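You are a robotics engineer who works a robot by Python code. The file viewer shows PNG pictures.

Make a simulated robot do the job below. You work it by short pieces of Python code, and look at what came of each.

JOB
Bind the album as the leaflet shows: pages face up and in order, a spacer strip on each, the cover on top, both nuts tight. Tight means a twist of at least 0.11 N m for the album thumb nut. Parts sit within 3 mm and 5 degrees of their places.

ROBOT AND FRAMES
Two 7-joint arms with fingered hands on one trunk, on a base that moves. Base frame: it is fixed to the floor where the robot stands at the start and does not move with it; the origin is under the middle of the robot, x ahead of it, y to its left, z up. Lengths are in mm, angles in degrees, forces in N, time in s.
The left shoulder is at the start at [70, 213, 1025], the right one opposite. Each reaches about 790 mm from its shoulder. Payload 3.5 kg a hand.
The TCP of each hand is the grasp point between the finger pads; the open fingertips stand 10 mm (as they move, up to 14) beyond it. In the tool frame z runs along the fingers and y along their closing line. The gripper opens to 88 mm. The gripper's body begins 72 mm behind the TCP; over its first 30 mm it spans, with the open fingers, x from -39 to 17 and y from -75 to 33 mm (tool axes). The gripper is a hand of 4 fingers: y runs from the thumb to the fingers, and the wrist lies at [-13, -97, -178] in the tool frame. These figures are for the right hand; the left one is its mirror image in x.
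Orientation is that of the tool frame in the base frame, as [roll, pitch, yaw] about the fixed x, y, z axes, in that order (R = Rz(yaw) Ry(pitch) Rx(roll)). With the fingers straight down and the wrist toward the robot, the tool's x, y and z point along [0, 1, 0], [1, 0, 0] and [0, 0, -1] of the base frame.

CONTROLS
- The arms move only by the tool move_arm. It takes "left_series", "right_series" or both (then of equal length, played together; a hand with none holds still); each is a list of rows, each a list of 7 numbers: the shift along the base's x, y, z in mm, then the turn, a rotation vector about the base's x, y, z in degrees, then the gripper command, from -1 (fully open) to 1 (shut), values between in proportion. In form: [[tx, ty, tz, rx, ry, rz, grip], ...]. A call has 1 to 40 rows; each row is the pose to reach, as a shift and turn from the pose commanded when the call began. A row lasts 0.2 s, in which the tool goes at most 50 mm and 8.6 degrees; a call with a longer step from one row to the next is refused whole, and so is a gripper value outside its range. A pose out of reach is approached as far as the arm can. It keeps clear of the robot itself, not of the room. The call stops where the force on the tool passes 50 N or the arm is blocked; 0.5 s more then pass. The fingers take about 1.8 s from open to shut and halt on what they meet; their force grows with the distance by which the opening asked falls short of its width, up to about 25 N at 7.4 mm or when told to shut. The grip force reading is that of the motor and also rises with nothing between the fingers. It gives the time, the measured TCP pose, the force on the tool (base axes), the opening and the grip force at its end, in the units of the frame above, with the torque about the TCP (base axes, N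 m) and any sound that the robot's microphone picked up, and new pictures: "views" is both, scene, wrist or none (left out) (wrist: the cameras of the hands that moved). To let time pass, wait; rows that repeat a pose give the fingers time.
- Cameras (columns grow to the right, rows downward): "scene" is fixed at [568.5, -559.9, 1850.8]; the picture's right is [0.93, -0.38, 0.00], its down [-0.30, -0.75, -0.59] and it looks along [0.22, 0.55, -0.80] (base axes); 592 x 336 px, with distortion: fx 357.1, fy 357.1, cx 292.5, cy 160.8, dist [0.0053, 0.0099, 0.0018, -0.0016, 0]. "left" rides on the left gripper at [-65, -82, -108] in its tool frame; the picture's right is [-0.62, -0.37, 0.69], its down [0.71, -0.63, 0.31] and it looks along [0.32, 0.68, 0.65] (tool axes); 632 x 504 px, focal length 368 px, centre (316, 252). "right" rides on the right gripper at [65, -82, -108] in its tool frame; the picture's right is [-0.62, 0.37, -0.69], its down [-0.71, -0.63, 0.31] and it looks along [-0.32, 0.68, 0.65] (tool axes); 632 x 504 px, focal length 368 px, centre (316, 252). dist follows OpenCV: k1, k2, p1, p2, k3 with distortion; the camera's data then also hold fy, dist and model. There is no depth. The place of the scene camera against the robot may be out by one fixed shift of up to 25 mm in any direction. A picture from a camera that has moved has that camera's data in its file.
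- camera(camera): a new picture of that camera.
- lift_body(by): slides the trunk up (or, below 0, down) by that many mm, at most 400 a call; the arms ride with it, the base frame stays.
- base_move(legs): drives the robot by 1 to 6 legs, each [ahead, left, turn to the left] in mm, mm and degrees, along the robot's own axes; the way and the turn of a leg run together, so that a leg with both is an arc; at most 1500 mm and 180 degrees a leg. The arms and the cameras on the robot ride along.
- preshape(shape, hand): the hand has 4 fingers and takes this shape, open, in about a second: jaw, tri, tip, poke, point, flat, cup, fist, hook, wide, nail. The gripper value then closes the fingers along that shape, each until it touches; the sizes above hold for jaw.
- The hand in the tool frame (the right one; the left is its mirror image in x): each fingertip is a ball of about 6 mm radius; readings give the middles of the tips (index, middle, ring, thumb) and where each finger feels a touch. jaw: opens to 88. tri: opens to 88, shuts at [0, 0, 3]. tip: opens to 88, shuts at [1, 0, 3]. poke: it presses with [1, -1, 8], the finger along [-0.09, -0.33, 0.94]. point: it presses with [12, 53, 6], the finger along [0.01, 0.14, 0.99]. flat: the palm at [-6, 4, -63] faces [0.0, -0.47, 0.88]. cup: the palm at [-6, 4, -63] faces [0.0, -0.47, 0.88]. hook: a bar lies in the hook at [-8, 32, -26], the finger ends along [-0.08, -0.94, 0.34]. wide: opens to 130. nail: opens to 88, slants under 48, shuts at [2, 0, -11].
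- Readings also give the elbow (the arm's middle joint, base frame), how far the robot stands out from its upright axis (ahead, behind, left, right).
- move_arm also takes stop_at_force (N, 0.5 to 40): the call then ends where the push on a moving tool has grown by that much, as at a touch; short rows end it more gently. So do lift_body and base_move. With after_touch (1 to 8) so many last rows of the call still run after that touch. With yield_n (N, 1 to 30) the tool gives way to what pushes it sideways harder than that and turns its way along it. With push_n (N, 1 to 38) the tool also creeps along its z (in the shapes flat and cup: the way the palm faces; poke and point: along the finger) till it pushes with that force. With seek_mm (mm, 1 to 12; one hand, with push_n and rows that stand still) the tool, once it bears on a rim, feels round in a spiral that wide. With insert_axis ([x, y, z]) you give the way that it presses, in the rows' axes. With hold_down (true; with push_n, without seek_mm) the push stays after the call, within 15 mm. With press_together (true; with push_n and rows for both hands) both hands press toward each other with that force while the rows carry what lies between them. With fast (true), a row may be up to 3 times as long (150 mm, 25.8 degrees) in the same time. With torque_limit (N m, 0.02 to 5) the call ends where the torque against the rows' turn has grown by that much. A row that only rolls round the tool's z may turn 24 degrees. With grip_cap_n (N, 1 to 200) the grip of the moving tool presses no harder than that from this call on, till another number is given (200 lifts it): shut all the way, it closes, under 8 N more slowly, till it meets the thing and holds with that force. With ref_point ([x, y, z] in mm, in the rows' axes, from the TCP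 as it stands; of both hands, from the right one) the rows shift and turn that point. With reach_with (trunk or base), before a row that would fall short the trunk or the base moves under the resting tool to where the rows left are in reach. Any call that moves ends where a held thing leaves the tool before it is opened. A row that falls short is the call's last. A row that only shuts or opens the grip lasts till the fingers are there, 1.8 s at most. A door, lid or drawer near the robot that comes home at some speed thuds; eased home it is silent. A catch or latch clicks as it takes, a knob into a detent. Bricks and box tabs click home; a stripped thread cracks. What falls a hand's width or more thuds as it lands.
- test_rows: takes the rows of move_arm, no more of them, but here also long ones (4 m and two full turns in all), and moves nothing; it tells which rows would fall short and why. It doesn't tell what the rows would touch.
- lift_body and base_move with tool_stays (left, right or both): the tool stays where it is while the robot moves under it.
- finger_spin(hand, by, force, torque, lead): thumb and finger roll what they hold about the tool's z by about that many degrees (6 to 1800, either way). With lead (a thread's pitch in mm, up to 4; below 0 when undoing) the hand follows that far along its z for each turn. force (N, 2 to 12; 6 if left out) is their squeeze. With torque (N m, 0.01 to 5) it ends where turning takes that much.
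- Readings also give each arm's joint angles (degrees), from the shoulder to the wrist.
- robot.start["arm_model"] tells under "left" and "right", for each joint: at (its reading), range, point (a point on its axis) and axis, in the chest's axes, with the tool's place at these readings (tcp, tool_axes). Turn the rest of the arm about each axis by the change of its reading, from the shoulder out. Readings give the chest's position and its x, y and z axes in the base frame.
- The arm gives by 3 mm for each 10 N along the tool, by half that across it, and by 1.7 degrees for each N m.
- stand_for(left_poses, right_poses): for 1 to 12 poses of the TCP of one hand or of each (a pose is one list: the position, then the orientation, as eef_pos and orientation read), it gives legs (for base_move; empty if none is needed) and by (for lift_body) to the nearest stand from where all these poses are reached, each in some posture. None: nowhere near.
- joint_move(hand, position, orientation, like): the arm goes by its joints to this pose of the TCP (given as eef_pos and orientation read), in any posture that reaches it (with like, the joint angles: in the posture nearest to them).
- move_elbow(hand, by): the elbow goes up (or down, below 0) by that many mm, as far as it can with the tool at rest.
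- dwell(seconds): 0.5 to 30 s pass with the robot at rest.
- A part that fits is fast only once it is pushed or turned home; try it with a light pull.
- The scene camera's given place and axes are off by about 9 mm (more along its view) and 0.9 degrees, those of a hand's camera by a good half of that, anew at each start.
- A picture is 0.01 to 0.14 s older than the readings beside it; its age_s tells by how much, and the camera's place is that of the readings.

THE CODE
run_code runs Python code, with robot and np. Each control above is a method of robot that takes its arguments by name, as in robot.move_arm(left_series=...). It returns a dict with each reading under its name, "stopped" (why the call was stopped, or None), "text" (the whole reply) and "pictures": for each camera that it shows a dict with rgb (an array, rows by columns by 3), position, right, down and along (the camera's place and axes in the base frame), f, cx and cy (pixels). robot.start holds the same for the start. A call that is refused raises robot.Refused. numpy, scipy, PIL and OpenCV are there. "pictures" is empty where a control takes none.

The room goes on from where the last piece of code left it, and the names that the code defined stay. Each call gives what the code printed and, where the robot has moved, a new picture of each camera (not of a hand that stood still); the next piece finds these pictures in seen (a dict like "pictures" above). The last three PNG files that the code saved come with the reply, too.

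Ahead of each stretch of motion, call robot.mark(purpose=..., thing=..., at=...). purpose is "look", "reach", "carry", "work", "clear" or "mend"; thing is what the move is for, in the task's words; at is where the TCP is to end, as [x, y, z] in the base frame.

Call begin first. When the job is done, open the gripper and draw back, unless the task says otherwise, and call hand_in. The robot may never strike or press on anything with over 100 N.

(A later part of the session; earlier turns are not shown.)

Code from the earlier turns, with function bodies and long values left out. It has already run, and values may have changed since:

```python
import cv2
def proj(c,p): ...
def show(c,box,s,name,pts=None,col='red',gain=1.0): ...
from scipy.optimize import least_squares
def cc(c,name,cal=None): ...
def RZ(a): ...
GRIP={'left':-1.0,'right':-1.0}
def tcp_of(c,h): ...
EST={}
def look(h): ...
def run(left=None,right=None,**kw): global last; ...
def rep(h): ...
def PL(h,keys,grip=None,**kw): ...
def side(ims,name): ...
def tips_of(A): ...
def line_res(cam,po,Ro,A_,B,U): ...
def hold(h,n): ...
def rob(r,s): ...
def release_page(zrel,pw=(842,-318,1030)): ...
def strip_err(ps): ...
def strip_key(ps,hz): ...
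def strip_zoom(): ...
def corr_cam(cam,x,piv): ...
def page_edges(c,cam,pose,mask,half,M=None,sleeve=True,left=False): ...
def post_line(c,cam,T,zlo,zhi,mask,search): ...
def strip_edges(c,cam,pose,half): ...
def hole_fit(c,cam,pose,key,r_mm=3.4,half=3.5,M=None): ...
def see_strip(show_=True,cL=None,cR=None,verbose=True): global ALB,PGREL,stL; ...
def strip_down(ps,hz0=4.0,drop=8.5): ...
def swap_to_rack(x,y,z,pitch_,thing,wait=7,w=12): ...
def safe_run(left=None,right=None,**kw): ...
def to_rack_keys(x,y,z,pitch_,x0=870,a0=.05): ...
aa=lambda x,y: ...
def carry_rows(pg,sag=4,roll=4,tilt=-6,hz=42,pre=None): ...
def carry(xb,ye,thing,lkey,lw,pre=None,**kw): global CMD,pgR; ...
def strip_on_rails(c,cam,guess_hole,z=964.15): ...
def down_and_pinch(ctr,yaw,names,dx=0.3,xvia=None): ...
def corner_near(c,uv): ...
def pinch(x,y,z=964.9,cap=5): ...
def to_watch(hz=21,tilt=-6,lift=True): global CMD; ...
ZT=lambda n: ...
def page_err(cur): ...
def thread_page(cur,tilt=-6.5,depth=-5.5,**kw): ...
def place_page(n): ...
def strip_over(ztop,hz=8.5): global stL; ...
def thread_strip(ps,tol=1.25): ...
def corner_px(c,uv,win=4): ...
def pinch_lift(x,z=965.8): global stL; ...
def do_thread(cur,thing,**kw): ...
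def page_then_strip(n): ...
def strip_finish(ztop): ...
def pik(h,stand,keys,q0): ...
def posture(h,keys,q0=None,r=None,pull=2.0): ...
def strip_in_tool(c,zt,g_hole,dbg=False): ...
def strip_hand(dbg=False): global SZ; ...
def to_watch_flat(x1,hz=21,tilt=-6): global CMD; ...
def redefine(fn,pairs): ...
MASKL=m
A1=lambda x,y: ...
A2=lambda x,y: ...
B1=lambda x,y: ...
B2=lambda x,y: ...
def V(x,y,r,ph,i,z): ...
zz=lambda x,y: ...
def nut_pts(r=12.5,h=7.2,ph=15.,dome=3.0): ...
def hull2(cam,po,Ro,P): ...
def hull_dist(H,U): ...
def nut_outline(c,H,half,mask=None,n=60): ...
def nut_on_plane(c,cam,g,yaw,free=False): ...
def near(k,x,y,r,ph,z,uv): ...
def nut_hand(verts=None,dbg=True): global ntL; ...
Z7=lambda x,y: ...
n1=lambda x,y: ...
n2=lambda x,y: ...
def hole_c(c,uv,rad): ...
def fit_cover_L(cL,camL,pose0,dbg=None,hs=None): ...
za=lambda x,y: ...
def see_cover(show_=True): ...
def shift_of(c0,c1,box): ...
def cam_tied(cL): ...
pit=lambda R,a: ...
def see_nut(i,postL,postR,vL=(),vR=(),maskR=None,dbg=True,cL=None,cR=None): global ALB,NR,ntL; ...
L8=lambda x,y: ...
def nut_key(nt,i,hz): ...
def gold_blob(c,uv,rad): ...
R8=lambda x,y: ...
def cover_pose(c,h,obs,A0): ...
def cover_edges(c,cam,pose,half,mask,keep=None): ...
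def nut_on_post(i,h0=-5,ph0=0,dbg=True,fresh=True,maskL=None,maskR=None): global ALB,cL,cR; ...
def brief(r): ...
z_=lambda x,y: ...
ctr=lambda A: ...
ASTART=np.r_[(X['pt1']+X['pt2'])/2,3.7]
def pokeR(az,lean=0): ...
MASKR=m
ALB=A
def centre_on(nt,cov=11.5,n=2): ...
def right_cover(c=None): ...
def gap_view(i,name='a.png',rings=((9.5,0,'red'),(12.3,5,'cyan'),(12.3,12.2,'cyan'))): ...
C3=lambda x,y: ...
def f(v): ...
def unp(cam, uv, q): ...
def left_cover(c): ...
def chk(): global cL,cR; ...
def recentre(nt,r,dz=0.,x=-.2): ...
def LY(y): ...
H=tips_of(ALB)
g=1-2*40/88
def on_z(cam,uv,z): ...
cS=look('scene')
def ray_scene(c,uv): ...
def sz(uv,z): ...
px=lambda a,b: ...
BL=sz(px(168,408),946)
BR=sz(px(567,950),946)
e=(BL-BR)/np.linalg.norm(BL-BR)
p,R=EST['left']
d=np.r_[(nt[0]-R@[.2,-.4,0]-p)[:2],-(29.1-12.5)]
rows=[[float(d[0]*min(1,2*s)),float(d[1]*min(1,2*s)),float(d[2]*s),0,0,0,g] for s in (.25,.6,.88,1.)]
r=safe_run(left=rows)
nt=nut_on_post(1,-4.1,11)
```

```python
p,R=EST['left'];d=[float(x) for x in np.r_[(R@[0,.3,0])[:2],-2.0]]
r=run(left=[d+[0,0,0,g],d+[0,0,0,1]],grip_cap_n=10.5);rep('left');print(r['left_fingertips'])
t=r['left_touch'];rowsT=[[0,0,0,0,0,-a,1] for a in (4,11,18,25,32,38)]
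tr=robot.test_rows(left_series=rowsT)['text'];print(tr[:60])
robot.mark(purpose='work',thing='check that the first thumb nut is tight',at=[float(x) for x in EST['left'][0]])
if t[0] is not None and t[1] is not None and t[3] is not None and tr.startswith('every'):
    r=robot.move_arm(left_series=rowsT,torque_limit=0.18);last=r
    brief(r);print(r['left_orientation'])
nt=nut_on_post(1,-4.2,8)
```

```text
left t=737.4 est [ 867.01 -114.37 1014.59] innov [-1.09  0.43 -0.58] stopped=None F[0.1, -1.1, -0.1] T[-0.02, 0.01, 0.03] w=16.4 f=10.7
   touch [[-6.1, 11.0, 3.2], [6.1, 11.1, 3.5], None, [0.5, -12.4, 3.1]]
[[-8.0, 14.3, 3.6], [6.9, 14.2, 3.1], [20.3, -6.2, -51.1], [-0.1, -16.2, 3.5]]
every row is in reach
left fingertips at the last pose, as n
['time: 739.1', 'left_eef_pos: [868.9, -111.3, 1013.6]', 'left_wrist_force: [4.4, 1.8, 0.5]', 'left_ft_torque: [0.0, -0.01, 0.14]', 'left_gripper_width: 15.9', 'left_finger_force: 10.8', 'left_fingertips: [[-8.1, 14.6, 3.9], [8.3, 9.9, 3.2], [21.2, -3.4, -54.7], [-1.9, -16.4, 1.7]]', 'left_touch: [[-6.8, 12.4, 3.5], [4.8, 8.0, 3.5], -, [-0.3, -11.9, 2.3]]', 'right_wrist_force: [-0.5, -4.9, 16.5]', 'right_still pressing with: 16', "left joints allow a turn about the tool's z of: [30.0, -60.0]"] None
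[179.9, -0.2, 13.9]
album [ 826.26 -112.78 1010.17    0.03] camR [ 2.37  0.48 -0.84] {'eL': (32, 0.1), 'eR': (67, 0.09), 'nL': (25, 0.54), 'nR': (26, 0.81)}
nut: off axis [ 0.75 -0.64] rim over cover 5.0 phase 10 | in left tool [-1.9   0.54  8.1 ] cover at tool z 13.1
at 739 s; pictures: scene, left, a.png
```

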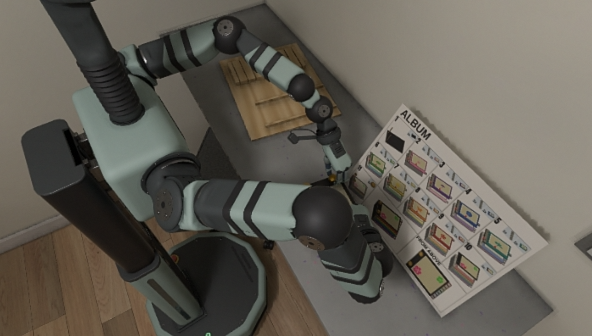

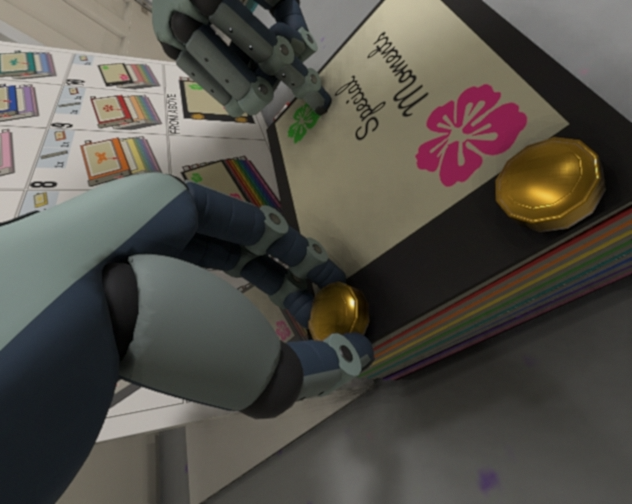

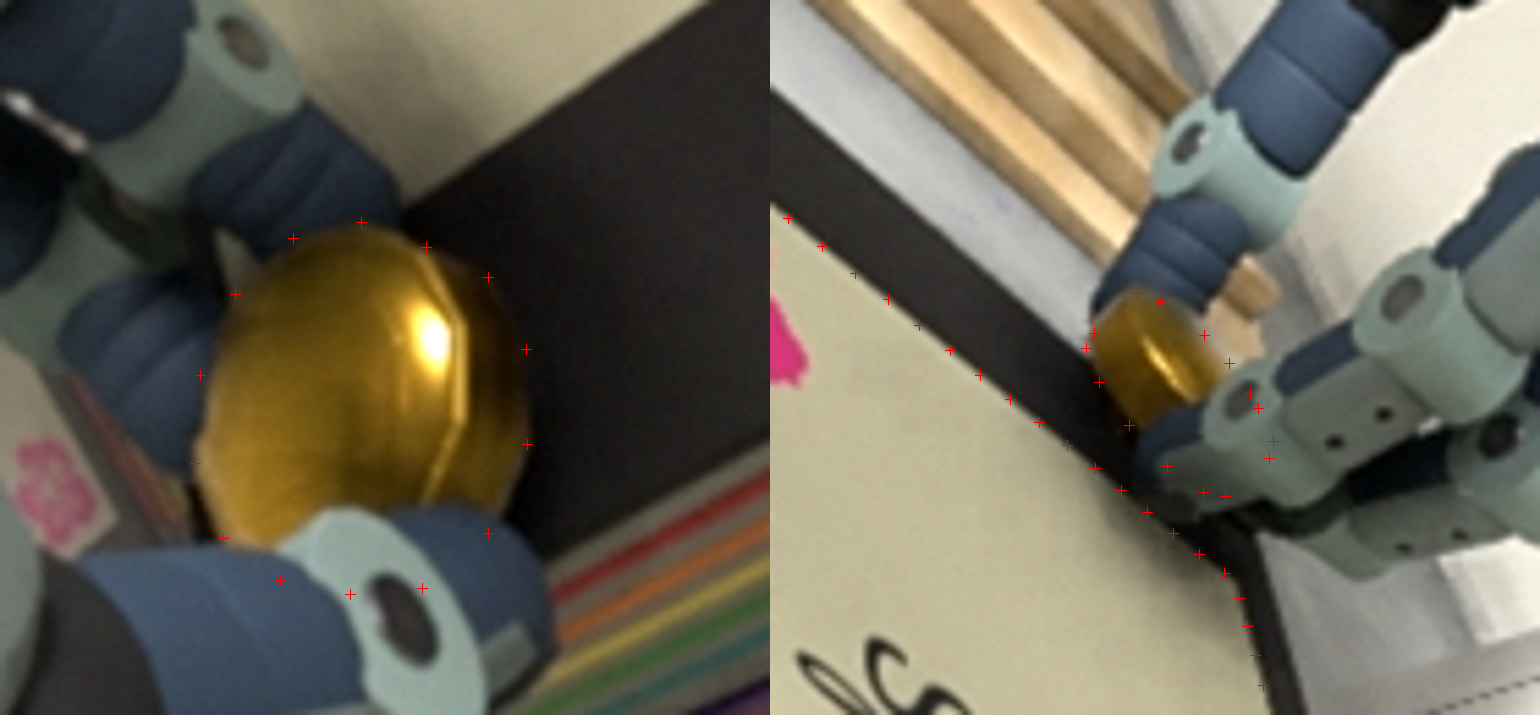

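```python
p,R=EST['left'];ref=[float(x) for x in np.r_[(R@[-1.,0,0])[:2],0]]
rowsT=[[0,0,0,0,0,-a,1] for a in (5,12,19,24)]
tr=robot.test_rows(left_series=rowsT)['text'];print(tr[:60])
if tr.startswith('every'):
    r=robot.move_arm(left_series=rowsT,torque_limit=0.13,ref_point=ref);last=r
    brief(r);print(r['left_orientation'])
nt=nut_on_post(1,-4.2,8)
```

```text
every row is in reach
left fingertips at the last pose, as n
['time: 740.4', 'left_eef_pos: [868.7, -111.7, 1014.0]', 'left_wrist_force: [5.7, 1.7, 0.1]', 'left_ft_torque: [0.02, -0.01, 0.13]', 'left_gripper_width: 12.8', 'left_finger_force: 10.6', 'left_fingertips: [[-9.2, 14.4, 3.6], [6.3, 7.8, 1.5], [21.2, -3.4, -54.7], [1.6, -15.1, 2.0]]', 'left_touch: [[-8.4, 11.3, 3.4], [3.7, 7.0, 1.7], -, [0.7, -10.1, 2.2]]', 'right_wrist_force: [-2.4, -3.5, 16.5]', 'right_still pressing with: 16', "left joints allow a turn about the tool's z of: [10.0, -90.0]"] None
[-179.7, 0.0, -10.1]
album [ 823.17 -111.97 1010.83    1.35] camR [ 0.83 -0.14  1.03] {'eL': (36, 0.05), 'eR': (68, 0.07), 'nL': (33, 0.43), 'nR': (15, 0.26)}
nut: off axis [ 0.04 -1.08] rim over cover 5.3 phase 10 | in left tool [-4.9  -0.26  7.51] cover at tool z 12.8
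at 740 s; pictures: scene, left, a.png
```

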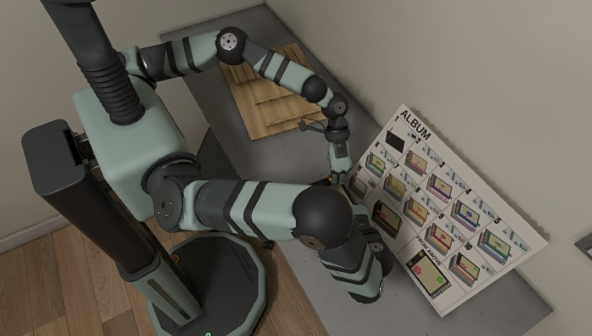

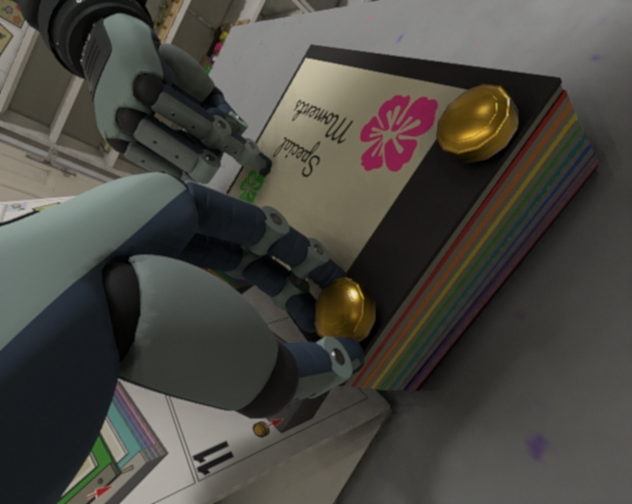

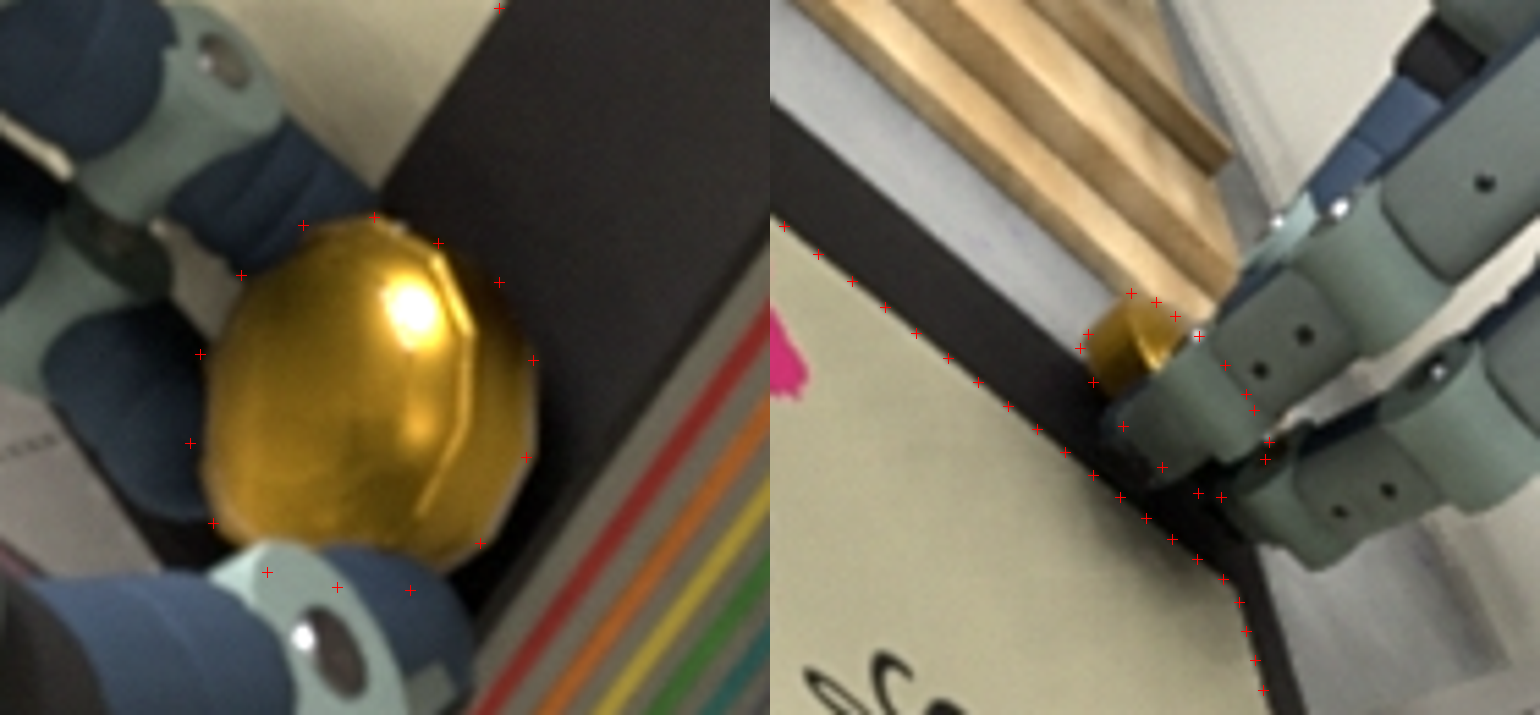

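```python
p,R=EST['left'];EST['right']=tcp_of(look('right'),'right');pr,Rr=EST['right'];print(pr)
GRIP['left']=g
tl=np.array([790,-40,1110.]);tr_=np.array([815,-255,1095.])
rowsL=[[0,0,0,0,0,0,g]]+PL('left',[(p+[0,0,16],LY(-6)),(p+[-12,12,45],LY(10)),(tl,LY(45))],grip=-1,v=30,gspan=(.45,1))
n=len(rowsL)
rowsR=hold('right',2)+PL('right',[(pr+[0,0,22],Rr),(tr_,Rr)],n=n-2)
t=robot.test_rows(left_series=rowsL,right_series=rowsR);print(n,t['text'][:400])
```

```text
[ 841.84 -240.48 1004.81]
10 every row is in reach
left fingertips at the last pose, as now bent (base frame): [[791.0, -58.0, 1105.0], [797.0, -41.0, 1107.0], [799.0, -23.0, 1164.0], [778.0, -29.0, 1107.0]]
right fingertips at the last pose, as now bent (base frame): [[815.0, -250.0, 1088.0], [819.0, -274.0, 1126.0], [830.0, -284.0, 1129.0], [808.0, -267.0, 1122.0]]
at 740 s; pictures: scene
```

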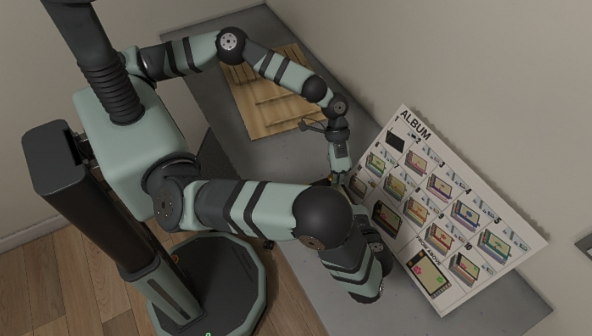

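```python
robot.mark(purpose='clear',thing='the bound album',at=[float(x) for x in tl])
r=safe_run(left=rowsL,right=rowsR);brief(r)
cL=look('left');cR=look('right')
show(cL,(0,0,632,504),2,'a.png',gain=1.2);show(cR,(0,0,632,504),2,'b.png',gain=1.2)
```

```text
left t=745.5 est [ 788.65  -40.33 1109.52] innov [-2.7  -0.65 -0.97] stopped=None F[-0.7, -2.0, -1.1] T[0.02, 0.0, 0.02] w=83.3 f=0.1
   q [123.8, 6.0, 80.1, 111.8, 48.8, 2.1, -33.0]
right t=745.5 est [ 815.02 -255.26 1092.59] innov [ 0.03 -0.51 -4.81] stopped=None F[-0.4, 0.1, 0.2] T[-0.02, 0.0, 0.03] w=0.2 f=0.1
   q [156.3, 35.7, -51.4, 111.3, -67.1, -40.3, -75.5]
['time: 745.5', 'left_eef_pos: [786.6, -39.6, 1107.5]', 'left_wrist_force: [-0.7, -2.0, -1.1]', 'left_ft_torque: [0.02, 0.0, 0.02]', 'left_gripper_width: 83.3', 'left_finger_force: 0.1', 'left_fingertips: [[-8.2, 50.6, 1.6], [7.9, 49.2, 3.8], [21.4, -5.6, -45.4], [-0.2, -50.7, 1.4]]', 'right_wrist_force: [-0.4, 0.1, 0.2]', "left joints allow a turn about the tool's z of: [110.0, -50.0]", "right joints allow a turn about the tool's z of: [120.0, -120.0]"] None
at 745 s; pictures: scene, right, left, a.png, b.png
```

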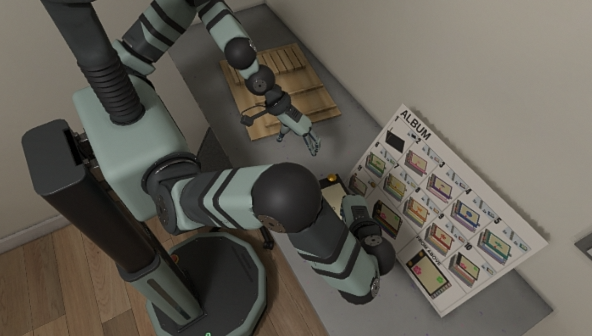

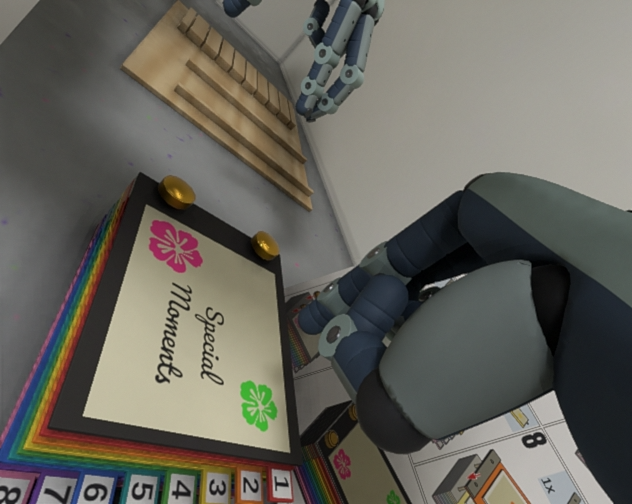

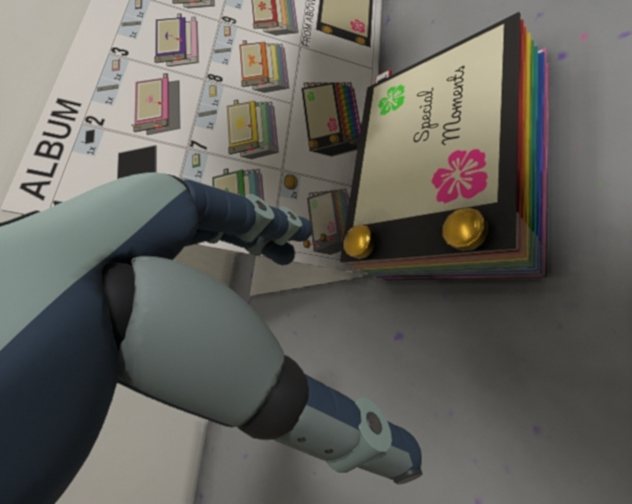

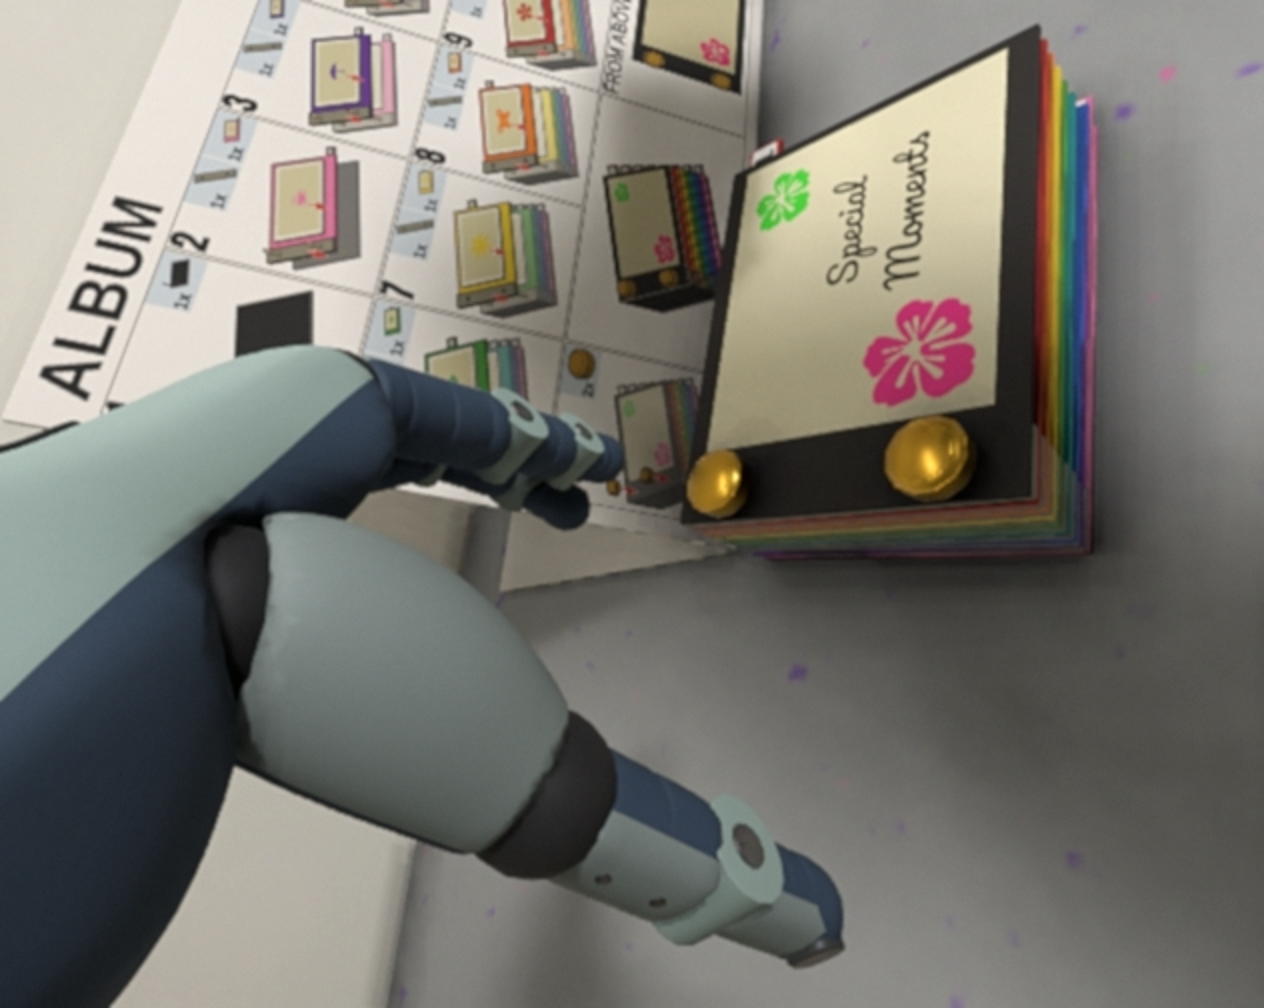

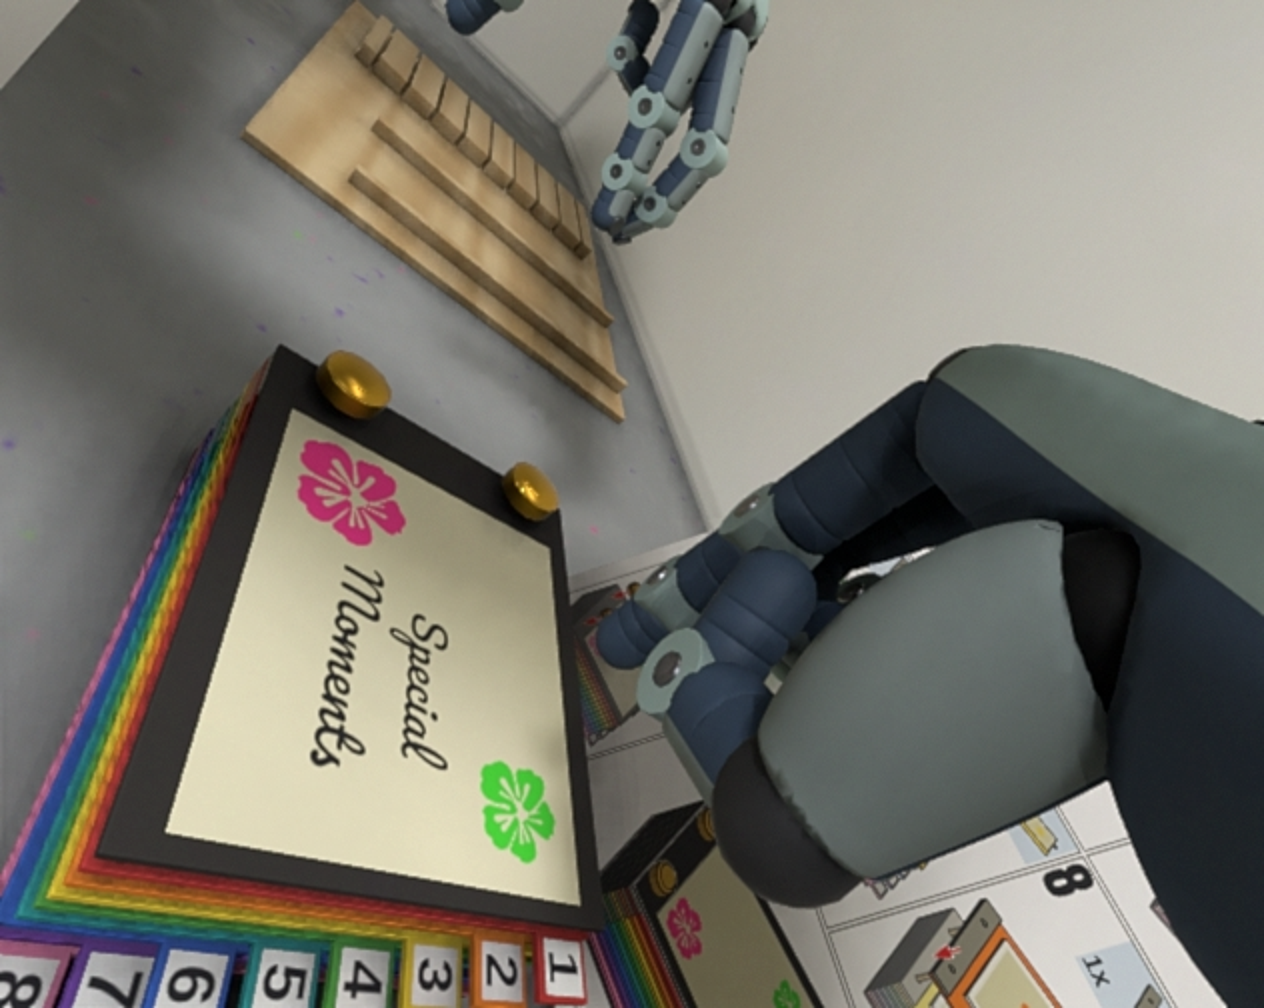

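```python
camL=cc(cL,'left');camR=cc(cR,'right')
def fitA(c,cam,mask):
    A=ALB.copy()
    for half in (10,5,2):
        e=cover_edges(c,cam,(A[:3]-[0,0,9.2],RZ(A[3])),half,mask)
        A=least_squares(lambda x:np.r_[rob(line_res(cam,x[:3]-[0,0,9.2],RZ(x[3]),*e),1)/.5,(x[2]-1010.3)/3],A).x
    return A
AL=fitA(cL,camL,MASKL);AR=fitA(cR,camR,MASKR);print(AL,AR,ctr(AL)-ctr(ASTART))
aR=dict(cR);aR['rgb']=np.mean([look('right')['rgb'].astype(float) for _ in range(5)],0)
aL=dict(cL);aL['rgb']=np.mean([look('left')['rgb'].astype(float) for _ in range(5)],0)
show(aR,(0,380,140,504),8,'a.png',gain=1.5);show(aL,(490,0,570,90),10,'b.png',gain=1.5);show(aL,(470,200,570,300),9,'c.png',gain=2)
```

```text
[ 822.93 -111.74 1013.12    0.99] [ 822.93 -111.02 1010.63    1.4 ] [ 3.94 20.33  3.06]
at 745 s; pictures: a.png, b.png, c.png
```

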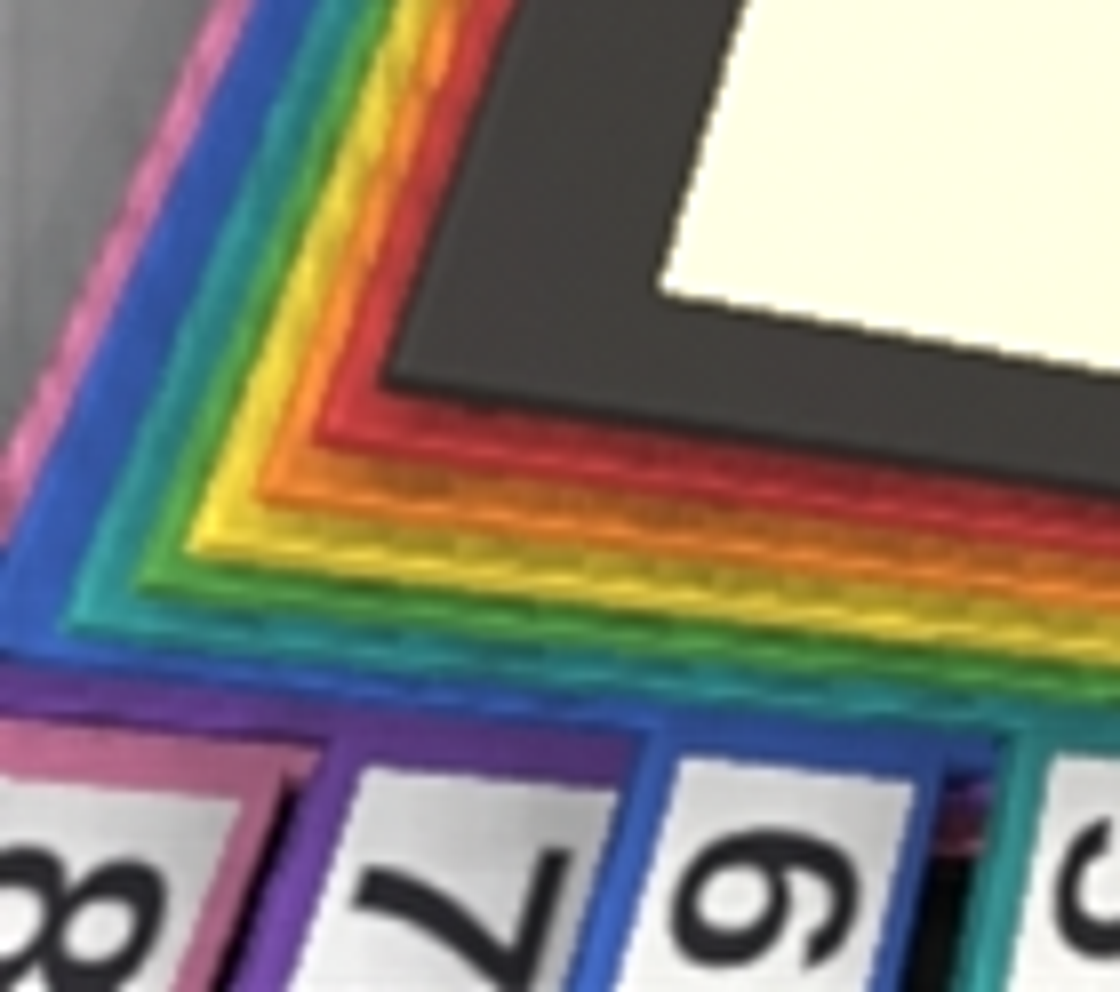

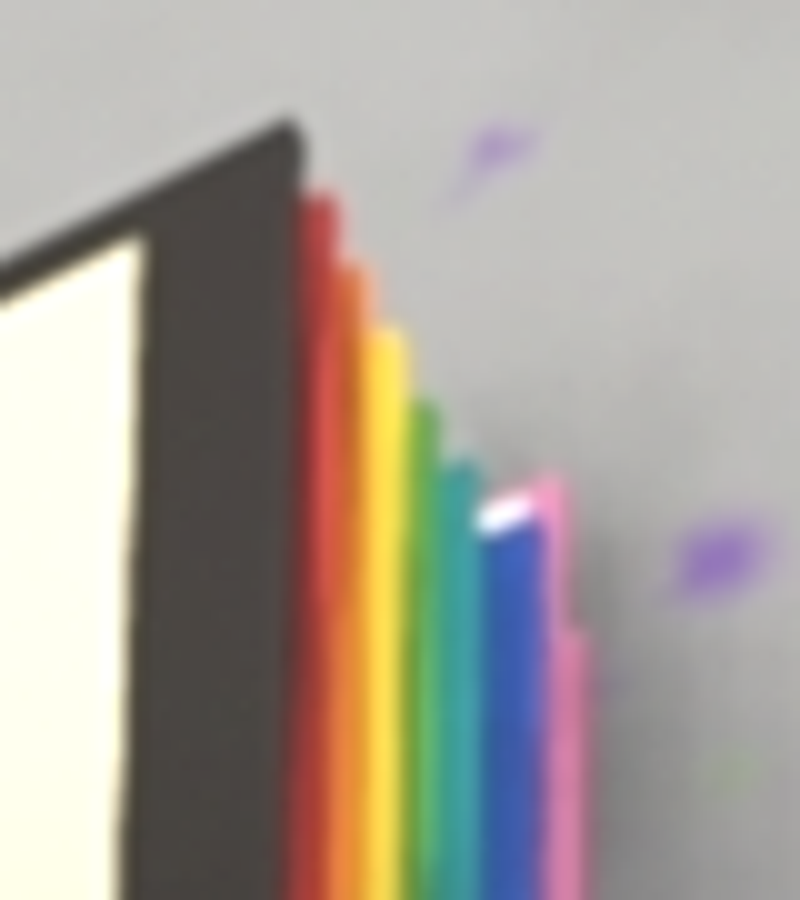

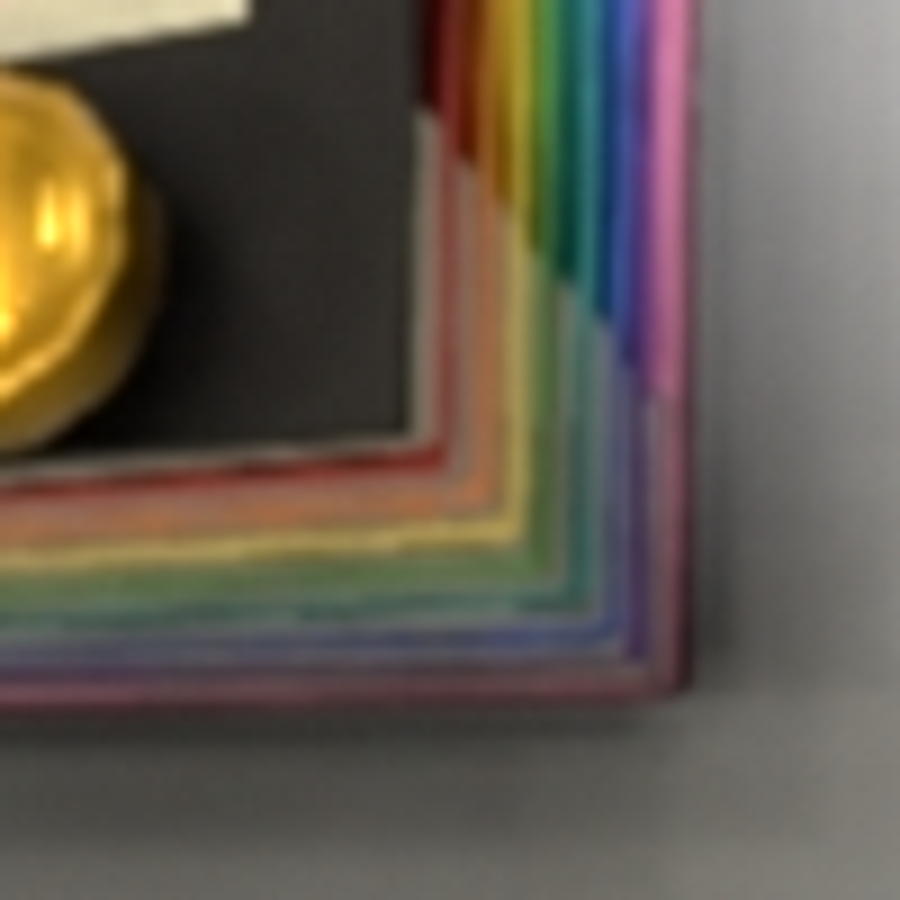

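```python
names=['cover','red','orange','yellow','green','teal','blue','purple','pink']
pR={'cover':(388,378),'red':(318,432),'orange':(258,492),'yellow':(190,548),'green':(135,585),'teal':(65,625),'blue':(-18,645)}
pLf={'cover':(292,118),'red':(332,190),'orange':(366,260),'yellow':(402,324),'green':(434,398),'teal':(476,453),'blue':(535,508),'pink':(585,630)}
pLs={'cover':(408,432),'red':(445,455),'orange':(488,503),'yellow':(522,532),'green':(552,570),'teal':(585,600),'blue':(615,635),'purple':(645,660),'pink':(680,688)}
for pitch in (6.0,6.3):
  print('pitch',pitch)
  for k,nm in enumerate(names):
    o=[]
    for P,cam,A,s,b in ((pR,camR,AR,8,(0,380)),(pLf,camL,AL,10,(490,0)),(pLs,camL,AL,9,(470,200))):
        if nm in P:
            X=on_z(cam,np.array(P[nm])/s+b,A[2]-9.2-k*pitch);o.append((RZ(A[3]).T@(X-A[:3]))[:2].round(1))
        else:o.append(None)
    print(nm,o)
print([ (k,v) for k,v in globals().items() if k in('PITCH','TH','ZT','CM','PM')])
```

```text
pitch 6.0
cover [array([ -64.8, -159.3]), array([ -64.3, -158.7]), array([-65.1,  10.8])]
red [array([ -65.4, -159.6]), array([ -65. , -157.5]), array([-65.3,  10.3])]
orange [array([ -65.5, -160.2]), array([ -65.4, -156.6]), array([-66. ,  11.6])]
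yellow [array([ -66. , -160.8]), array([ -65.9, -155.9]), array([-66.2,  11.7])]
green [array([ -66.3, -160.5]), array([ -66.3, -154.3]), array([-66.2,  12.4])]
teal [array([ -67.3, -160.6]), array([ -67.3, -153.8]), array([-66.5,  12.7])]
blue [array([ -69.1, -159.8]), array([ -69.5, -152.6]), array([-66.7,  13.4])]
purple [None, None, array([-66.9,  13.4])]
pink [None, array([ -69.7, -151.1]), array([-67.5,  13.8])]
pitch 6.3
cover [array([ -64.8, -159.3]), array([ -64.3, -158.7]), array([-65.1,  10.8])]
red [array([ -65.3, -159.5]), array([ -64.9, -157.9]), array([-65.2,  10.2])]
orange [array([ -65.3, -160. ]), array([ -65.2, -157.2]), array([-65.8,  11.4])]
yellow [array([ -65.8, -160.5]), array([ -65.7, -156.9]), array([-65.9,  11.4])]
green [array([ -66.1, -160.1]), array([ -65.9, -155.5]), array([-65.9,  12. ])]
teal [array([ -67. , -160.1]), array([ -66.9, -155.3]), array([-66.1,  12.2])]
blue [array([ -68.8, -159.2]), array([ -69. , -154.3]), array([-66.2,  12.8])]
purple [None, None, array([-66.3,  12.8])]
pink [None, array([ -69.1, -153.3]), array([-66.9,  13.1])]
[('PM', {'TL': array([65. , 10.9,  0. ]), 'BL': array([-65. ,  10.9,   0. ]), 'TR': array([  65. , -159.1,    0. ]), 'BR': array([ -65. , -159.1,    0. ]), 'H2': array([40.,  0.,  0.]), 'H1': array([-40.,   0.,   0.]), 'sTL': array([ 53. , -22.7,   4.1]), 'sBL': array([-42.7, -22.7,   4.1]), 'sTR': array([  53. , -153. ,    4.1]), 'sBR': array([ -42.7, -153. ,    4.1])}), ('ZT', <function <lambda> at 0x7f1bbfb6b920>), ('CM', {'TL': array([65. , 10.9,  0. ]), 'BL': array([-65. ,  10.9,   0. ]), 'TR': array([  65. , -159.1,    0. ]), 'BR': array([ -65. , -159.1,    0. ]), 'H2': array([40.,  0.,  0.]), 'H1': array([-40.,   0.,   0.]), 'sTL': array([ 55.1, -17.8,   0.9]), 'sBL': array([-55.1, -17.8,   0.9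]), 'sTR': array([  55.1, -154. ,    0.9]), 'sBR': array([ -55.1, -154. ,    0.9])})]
at 745 s; pictures: none, as the robot has not moved
```

```python
print([ZT(k) for k in range(9)])
print(camL['position'],camR['position'])
ims=[]
P=nut_pts(12.5,7.2,15.,2.0)
for c,cam,A in ((aL,camL,AL),(aR,camR,AR)):
    row=[]
    for i in (0,1):
        T=tips_of(A)[i]+[0,0,-4.0];u=proj(cam,T+[0,0,4]).astype(int);w=int(17*cam['f']/((T-cam['position'])@cam['along']))+2
        a=np.radians(np.arange(0,360,15));ring=lambda z:T+np.c_[12.3*np.cos(a),12.3*np.sin(a),0*a+z]
        row.append(show(c,(u[0]-w,u[1]-w,u[0]+w,u[1]+w),700/(2*w),None,proj(cam,np.vstack([ring(0),ring(7.2)])),gain=1.8))
    ims.append(row)
side(ims[0],'a.png');side(ims[1],'b.png')
```

```text
[938.1, 945.1, 952.1, 959.1, 966.1, 973.1, 980.1, 987.1, 994.1]
[ 689.68  -27.49 1210.47] [ 724.66 -336.24 1160.37]
at 745 s; pictures: a.png, b.png
```

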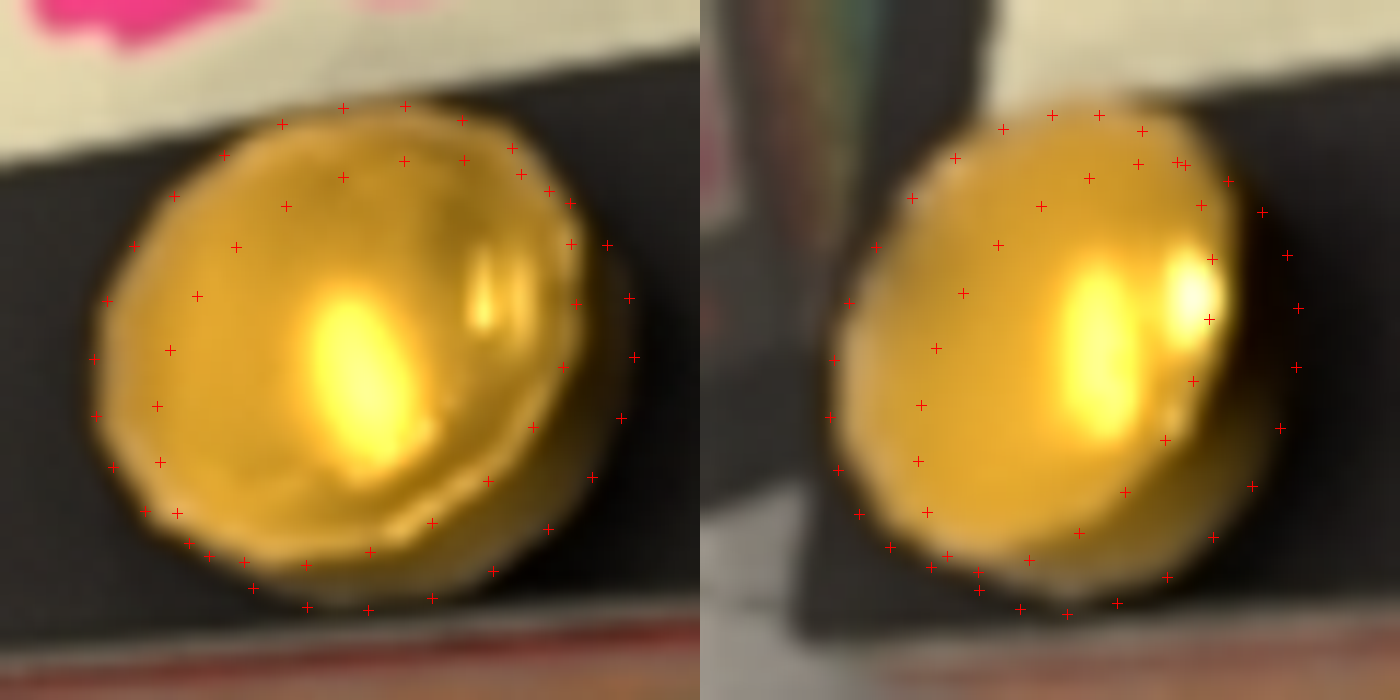

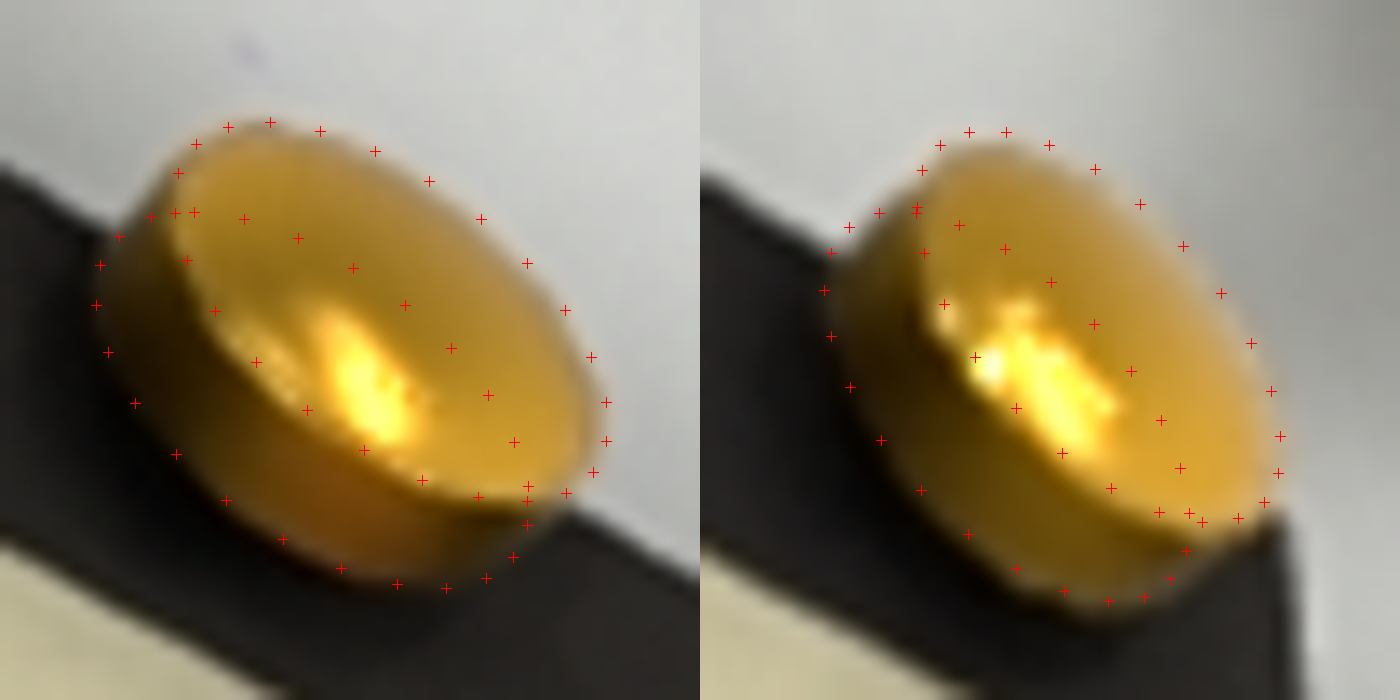

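```python
for k,nm in enumerate(names):
    o=[]
    for P_,cam,A,s,b in ((pR,camR,AR,8,(0,380)),(pLf,camL,AL,10,(490,0)),(pLs,camL,AL,9,(470,200))):
        o.append((RZ(A[3]).T@(on_z(cam,np.array(P_[nm])/s+b,A[2]-9.2-k*7.)-A[:3]))[:2].round(1) if nm in P_ else None)
    print(nm,o)
pl,Rl=EST['left'];pr,Rr=EST['right']
rowsL=PL('left',[(pl+[-60,50,20],Rl)],n=4);rowsR=PL('right',[(pr+[-60,-50,25],Rr)],n=4)
t=robot.test_rows(left_series=rowsL,right_series=rowsR)['text'];print(t[:100])
if t.startswith('every'):
    robot.mark(purpose='clear',thing='the bound album',at=[float(x) for x in pr+[-60,-50,25]])
    r=safe_run(left=rowsL,right=rowsR)
    r=robot.preshape(shape='jaw',hand='right');last=r;print(r['right_gripper_width'],r['left_gripper_width'],r['right_wrist_force'],r['left_wrist_force'])
    cR=look('right');cL=look('left')
    print(fitA(cR,cc(cR,'right'),MASKR))
    show(look('scene'),(0,0,592,336),2,'a.png')
```

```text
cover [array([ -64.8, -159.3]), array([ -64.3, -158.7]), array([-65.1,  10.8])]
red [array([ -65.1, -159.3]), array([ -64.7, -158.7]), array([-65.,  10.])]
orange [array([ -65. , -159.5]), array([ -64.8, -158.8]), array([-65.4,  10.9])]
yellow [array([ -65.3, -159.7]), array([ -65. , -159.1]), array([-65.3,  10.7])]
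green [array([ -65.5, -159.2]), array([ -65.1, -158.5]), array([-65.1,  11.1])]
teal [array([ -66.3, -158.9]), array([ -66. , -158.9]), array([-65.1,  11.1])]
blue [array([ -68. , -157.9]), array([ -68. , -158.5]), array([-65.1,  11.6])]
purple [None, None, array([-65.1,  11.4])]
pink [None, array([ -67.7, -158.5]), array([-65.5,  11.5])]
every row is in reach
left fingertips at the last pose, as now bent (base frame): [[756.0, -32.0, 11
left t=746.7 est [ 728.58    9.42 1129.38] innov [-0.13 -0.5  -0.28] stopped=None F[-0.8, 0.0, 0.1] T[-0.01, 0.01, -0.02] w=83.3 f=0.0
   q [128.8, 17.3, 84.7, 129.6, 52.1, 1.4, -24.7]
right t=746.7 est [ 754.23 -305.47 1116.56] innov [-1.57 -0.42 -2.06] stopped=None F[0.0, 0.7, -0.4] T[0.02, 0.02, -0.02] w=0.2 f=0.1
   q [166.0, 36.0, -68.5, 112.5, -74.0, -51.2, -77.3]
81.1 83.3 [-0.7, 0.1, 0.3] [0.6, -0.6, 0.1]
[ 821.24 -111.07 1011.09    1.32]
at 748 s; pictures: scene, right, left, a.png
```

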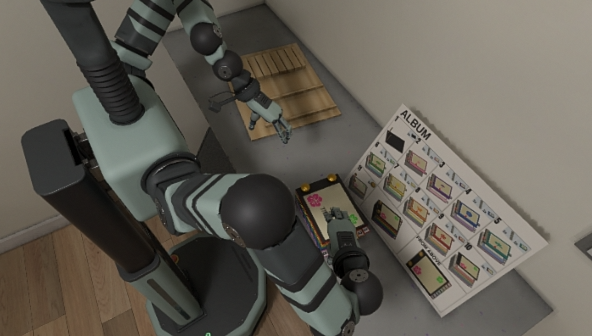

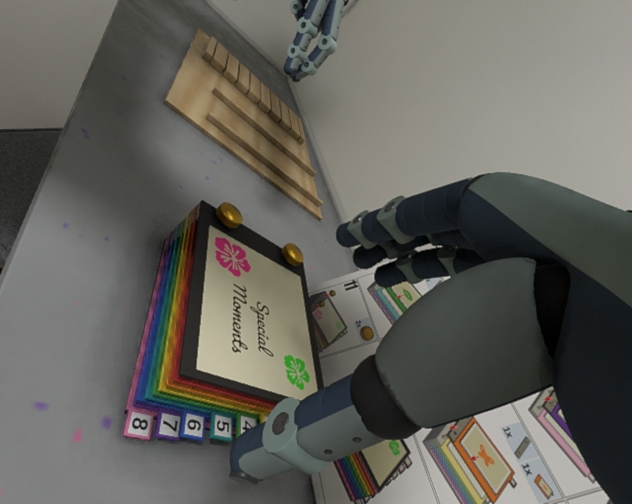

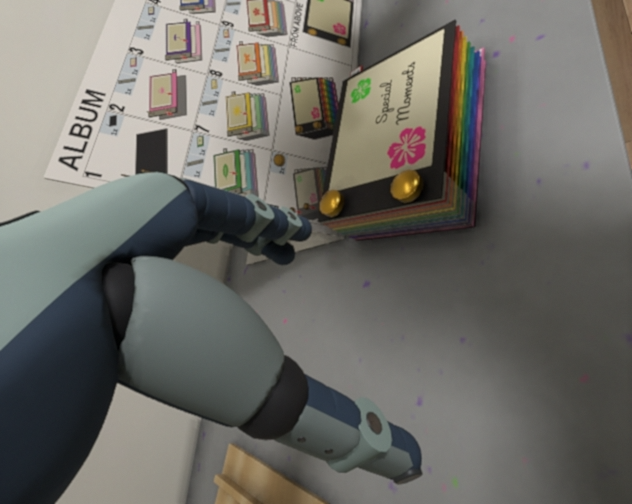

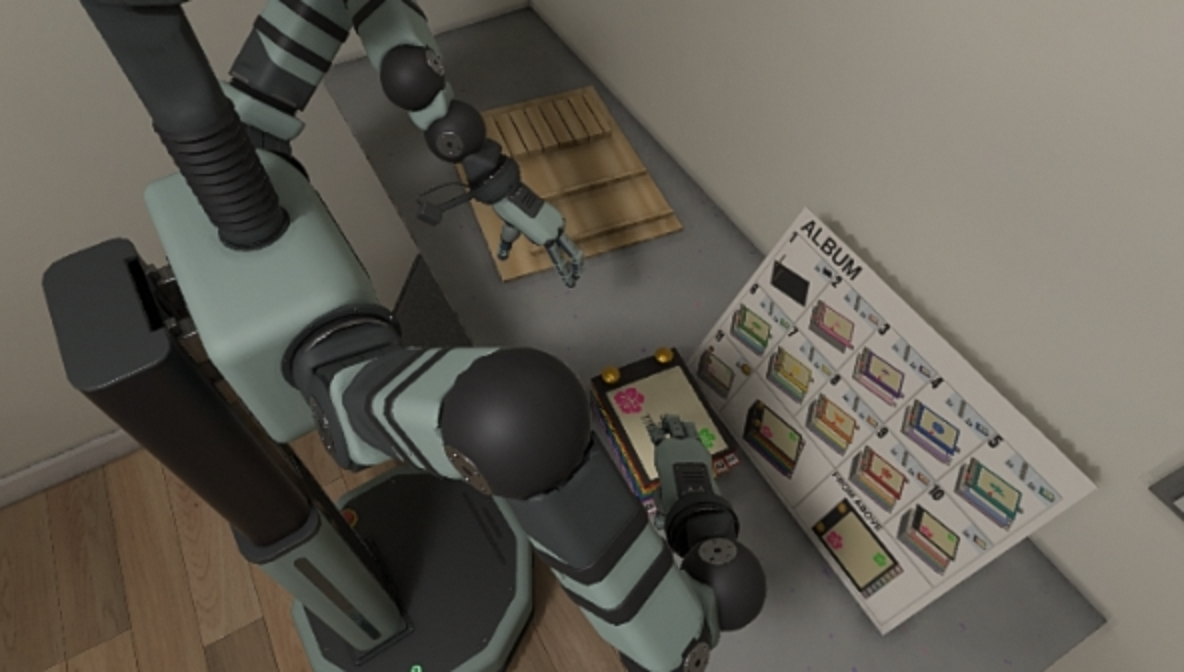

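Request:
hand_in()

```text
Handed in.
```

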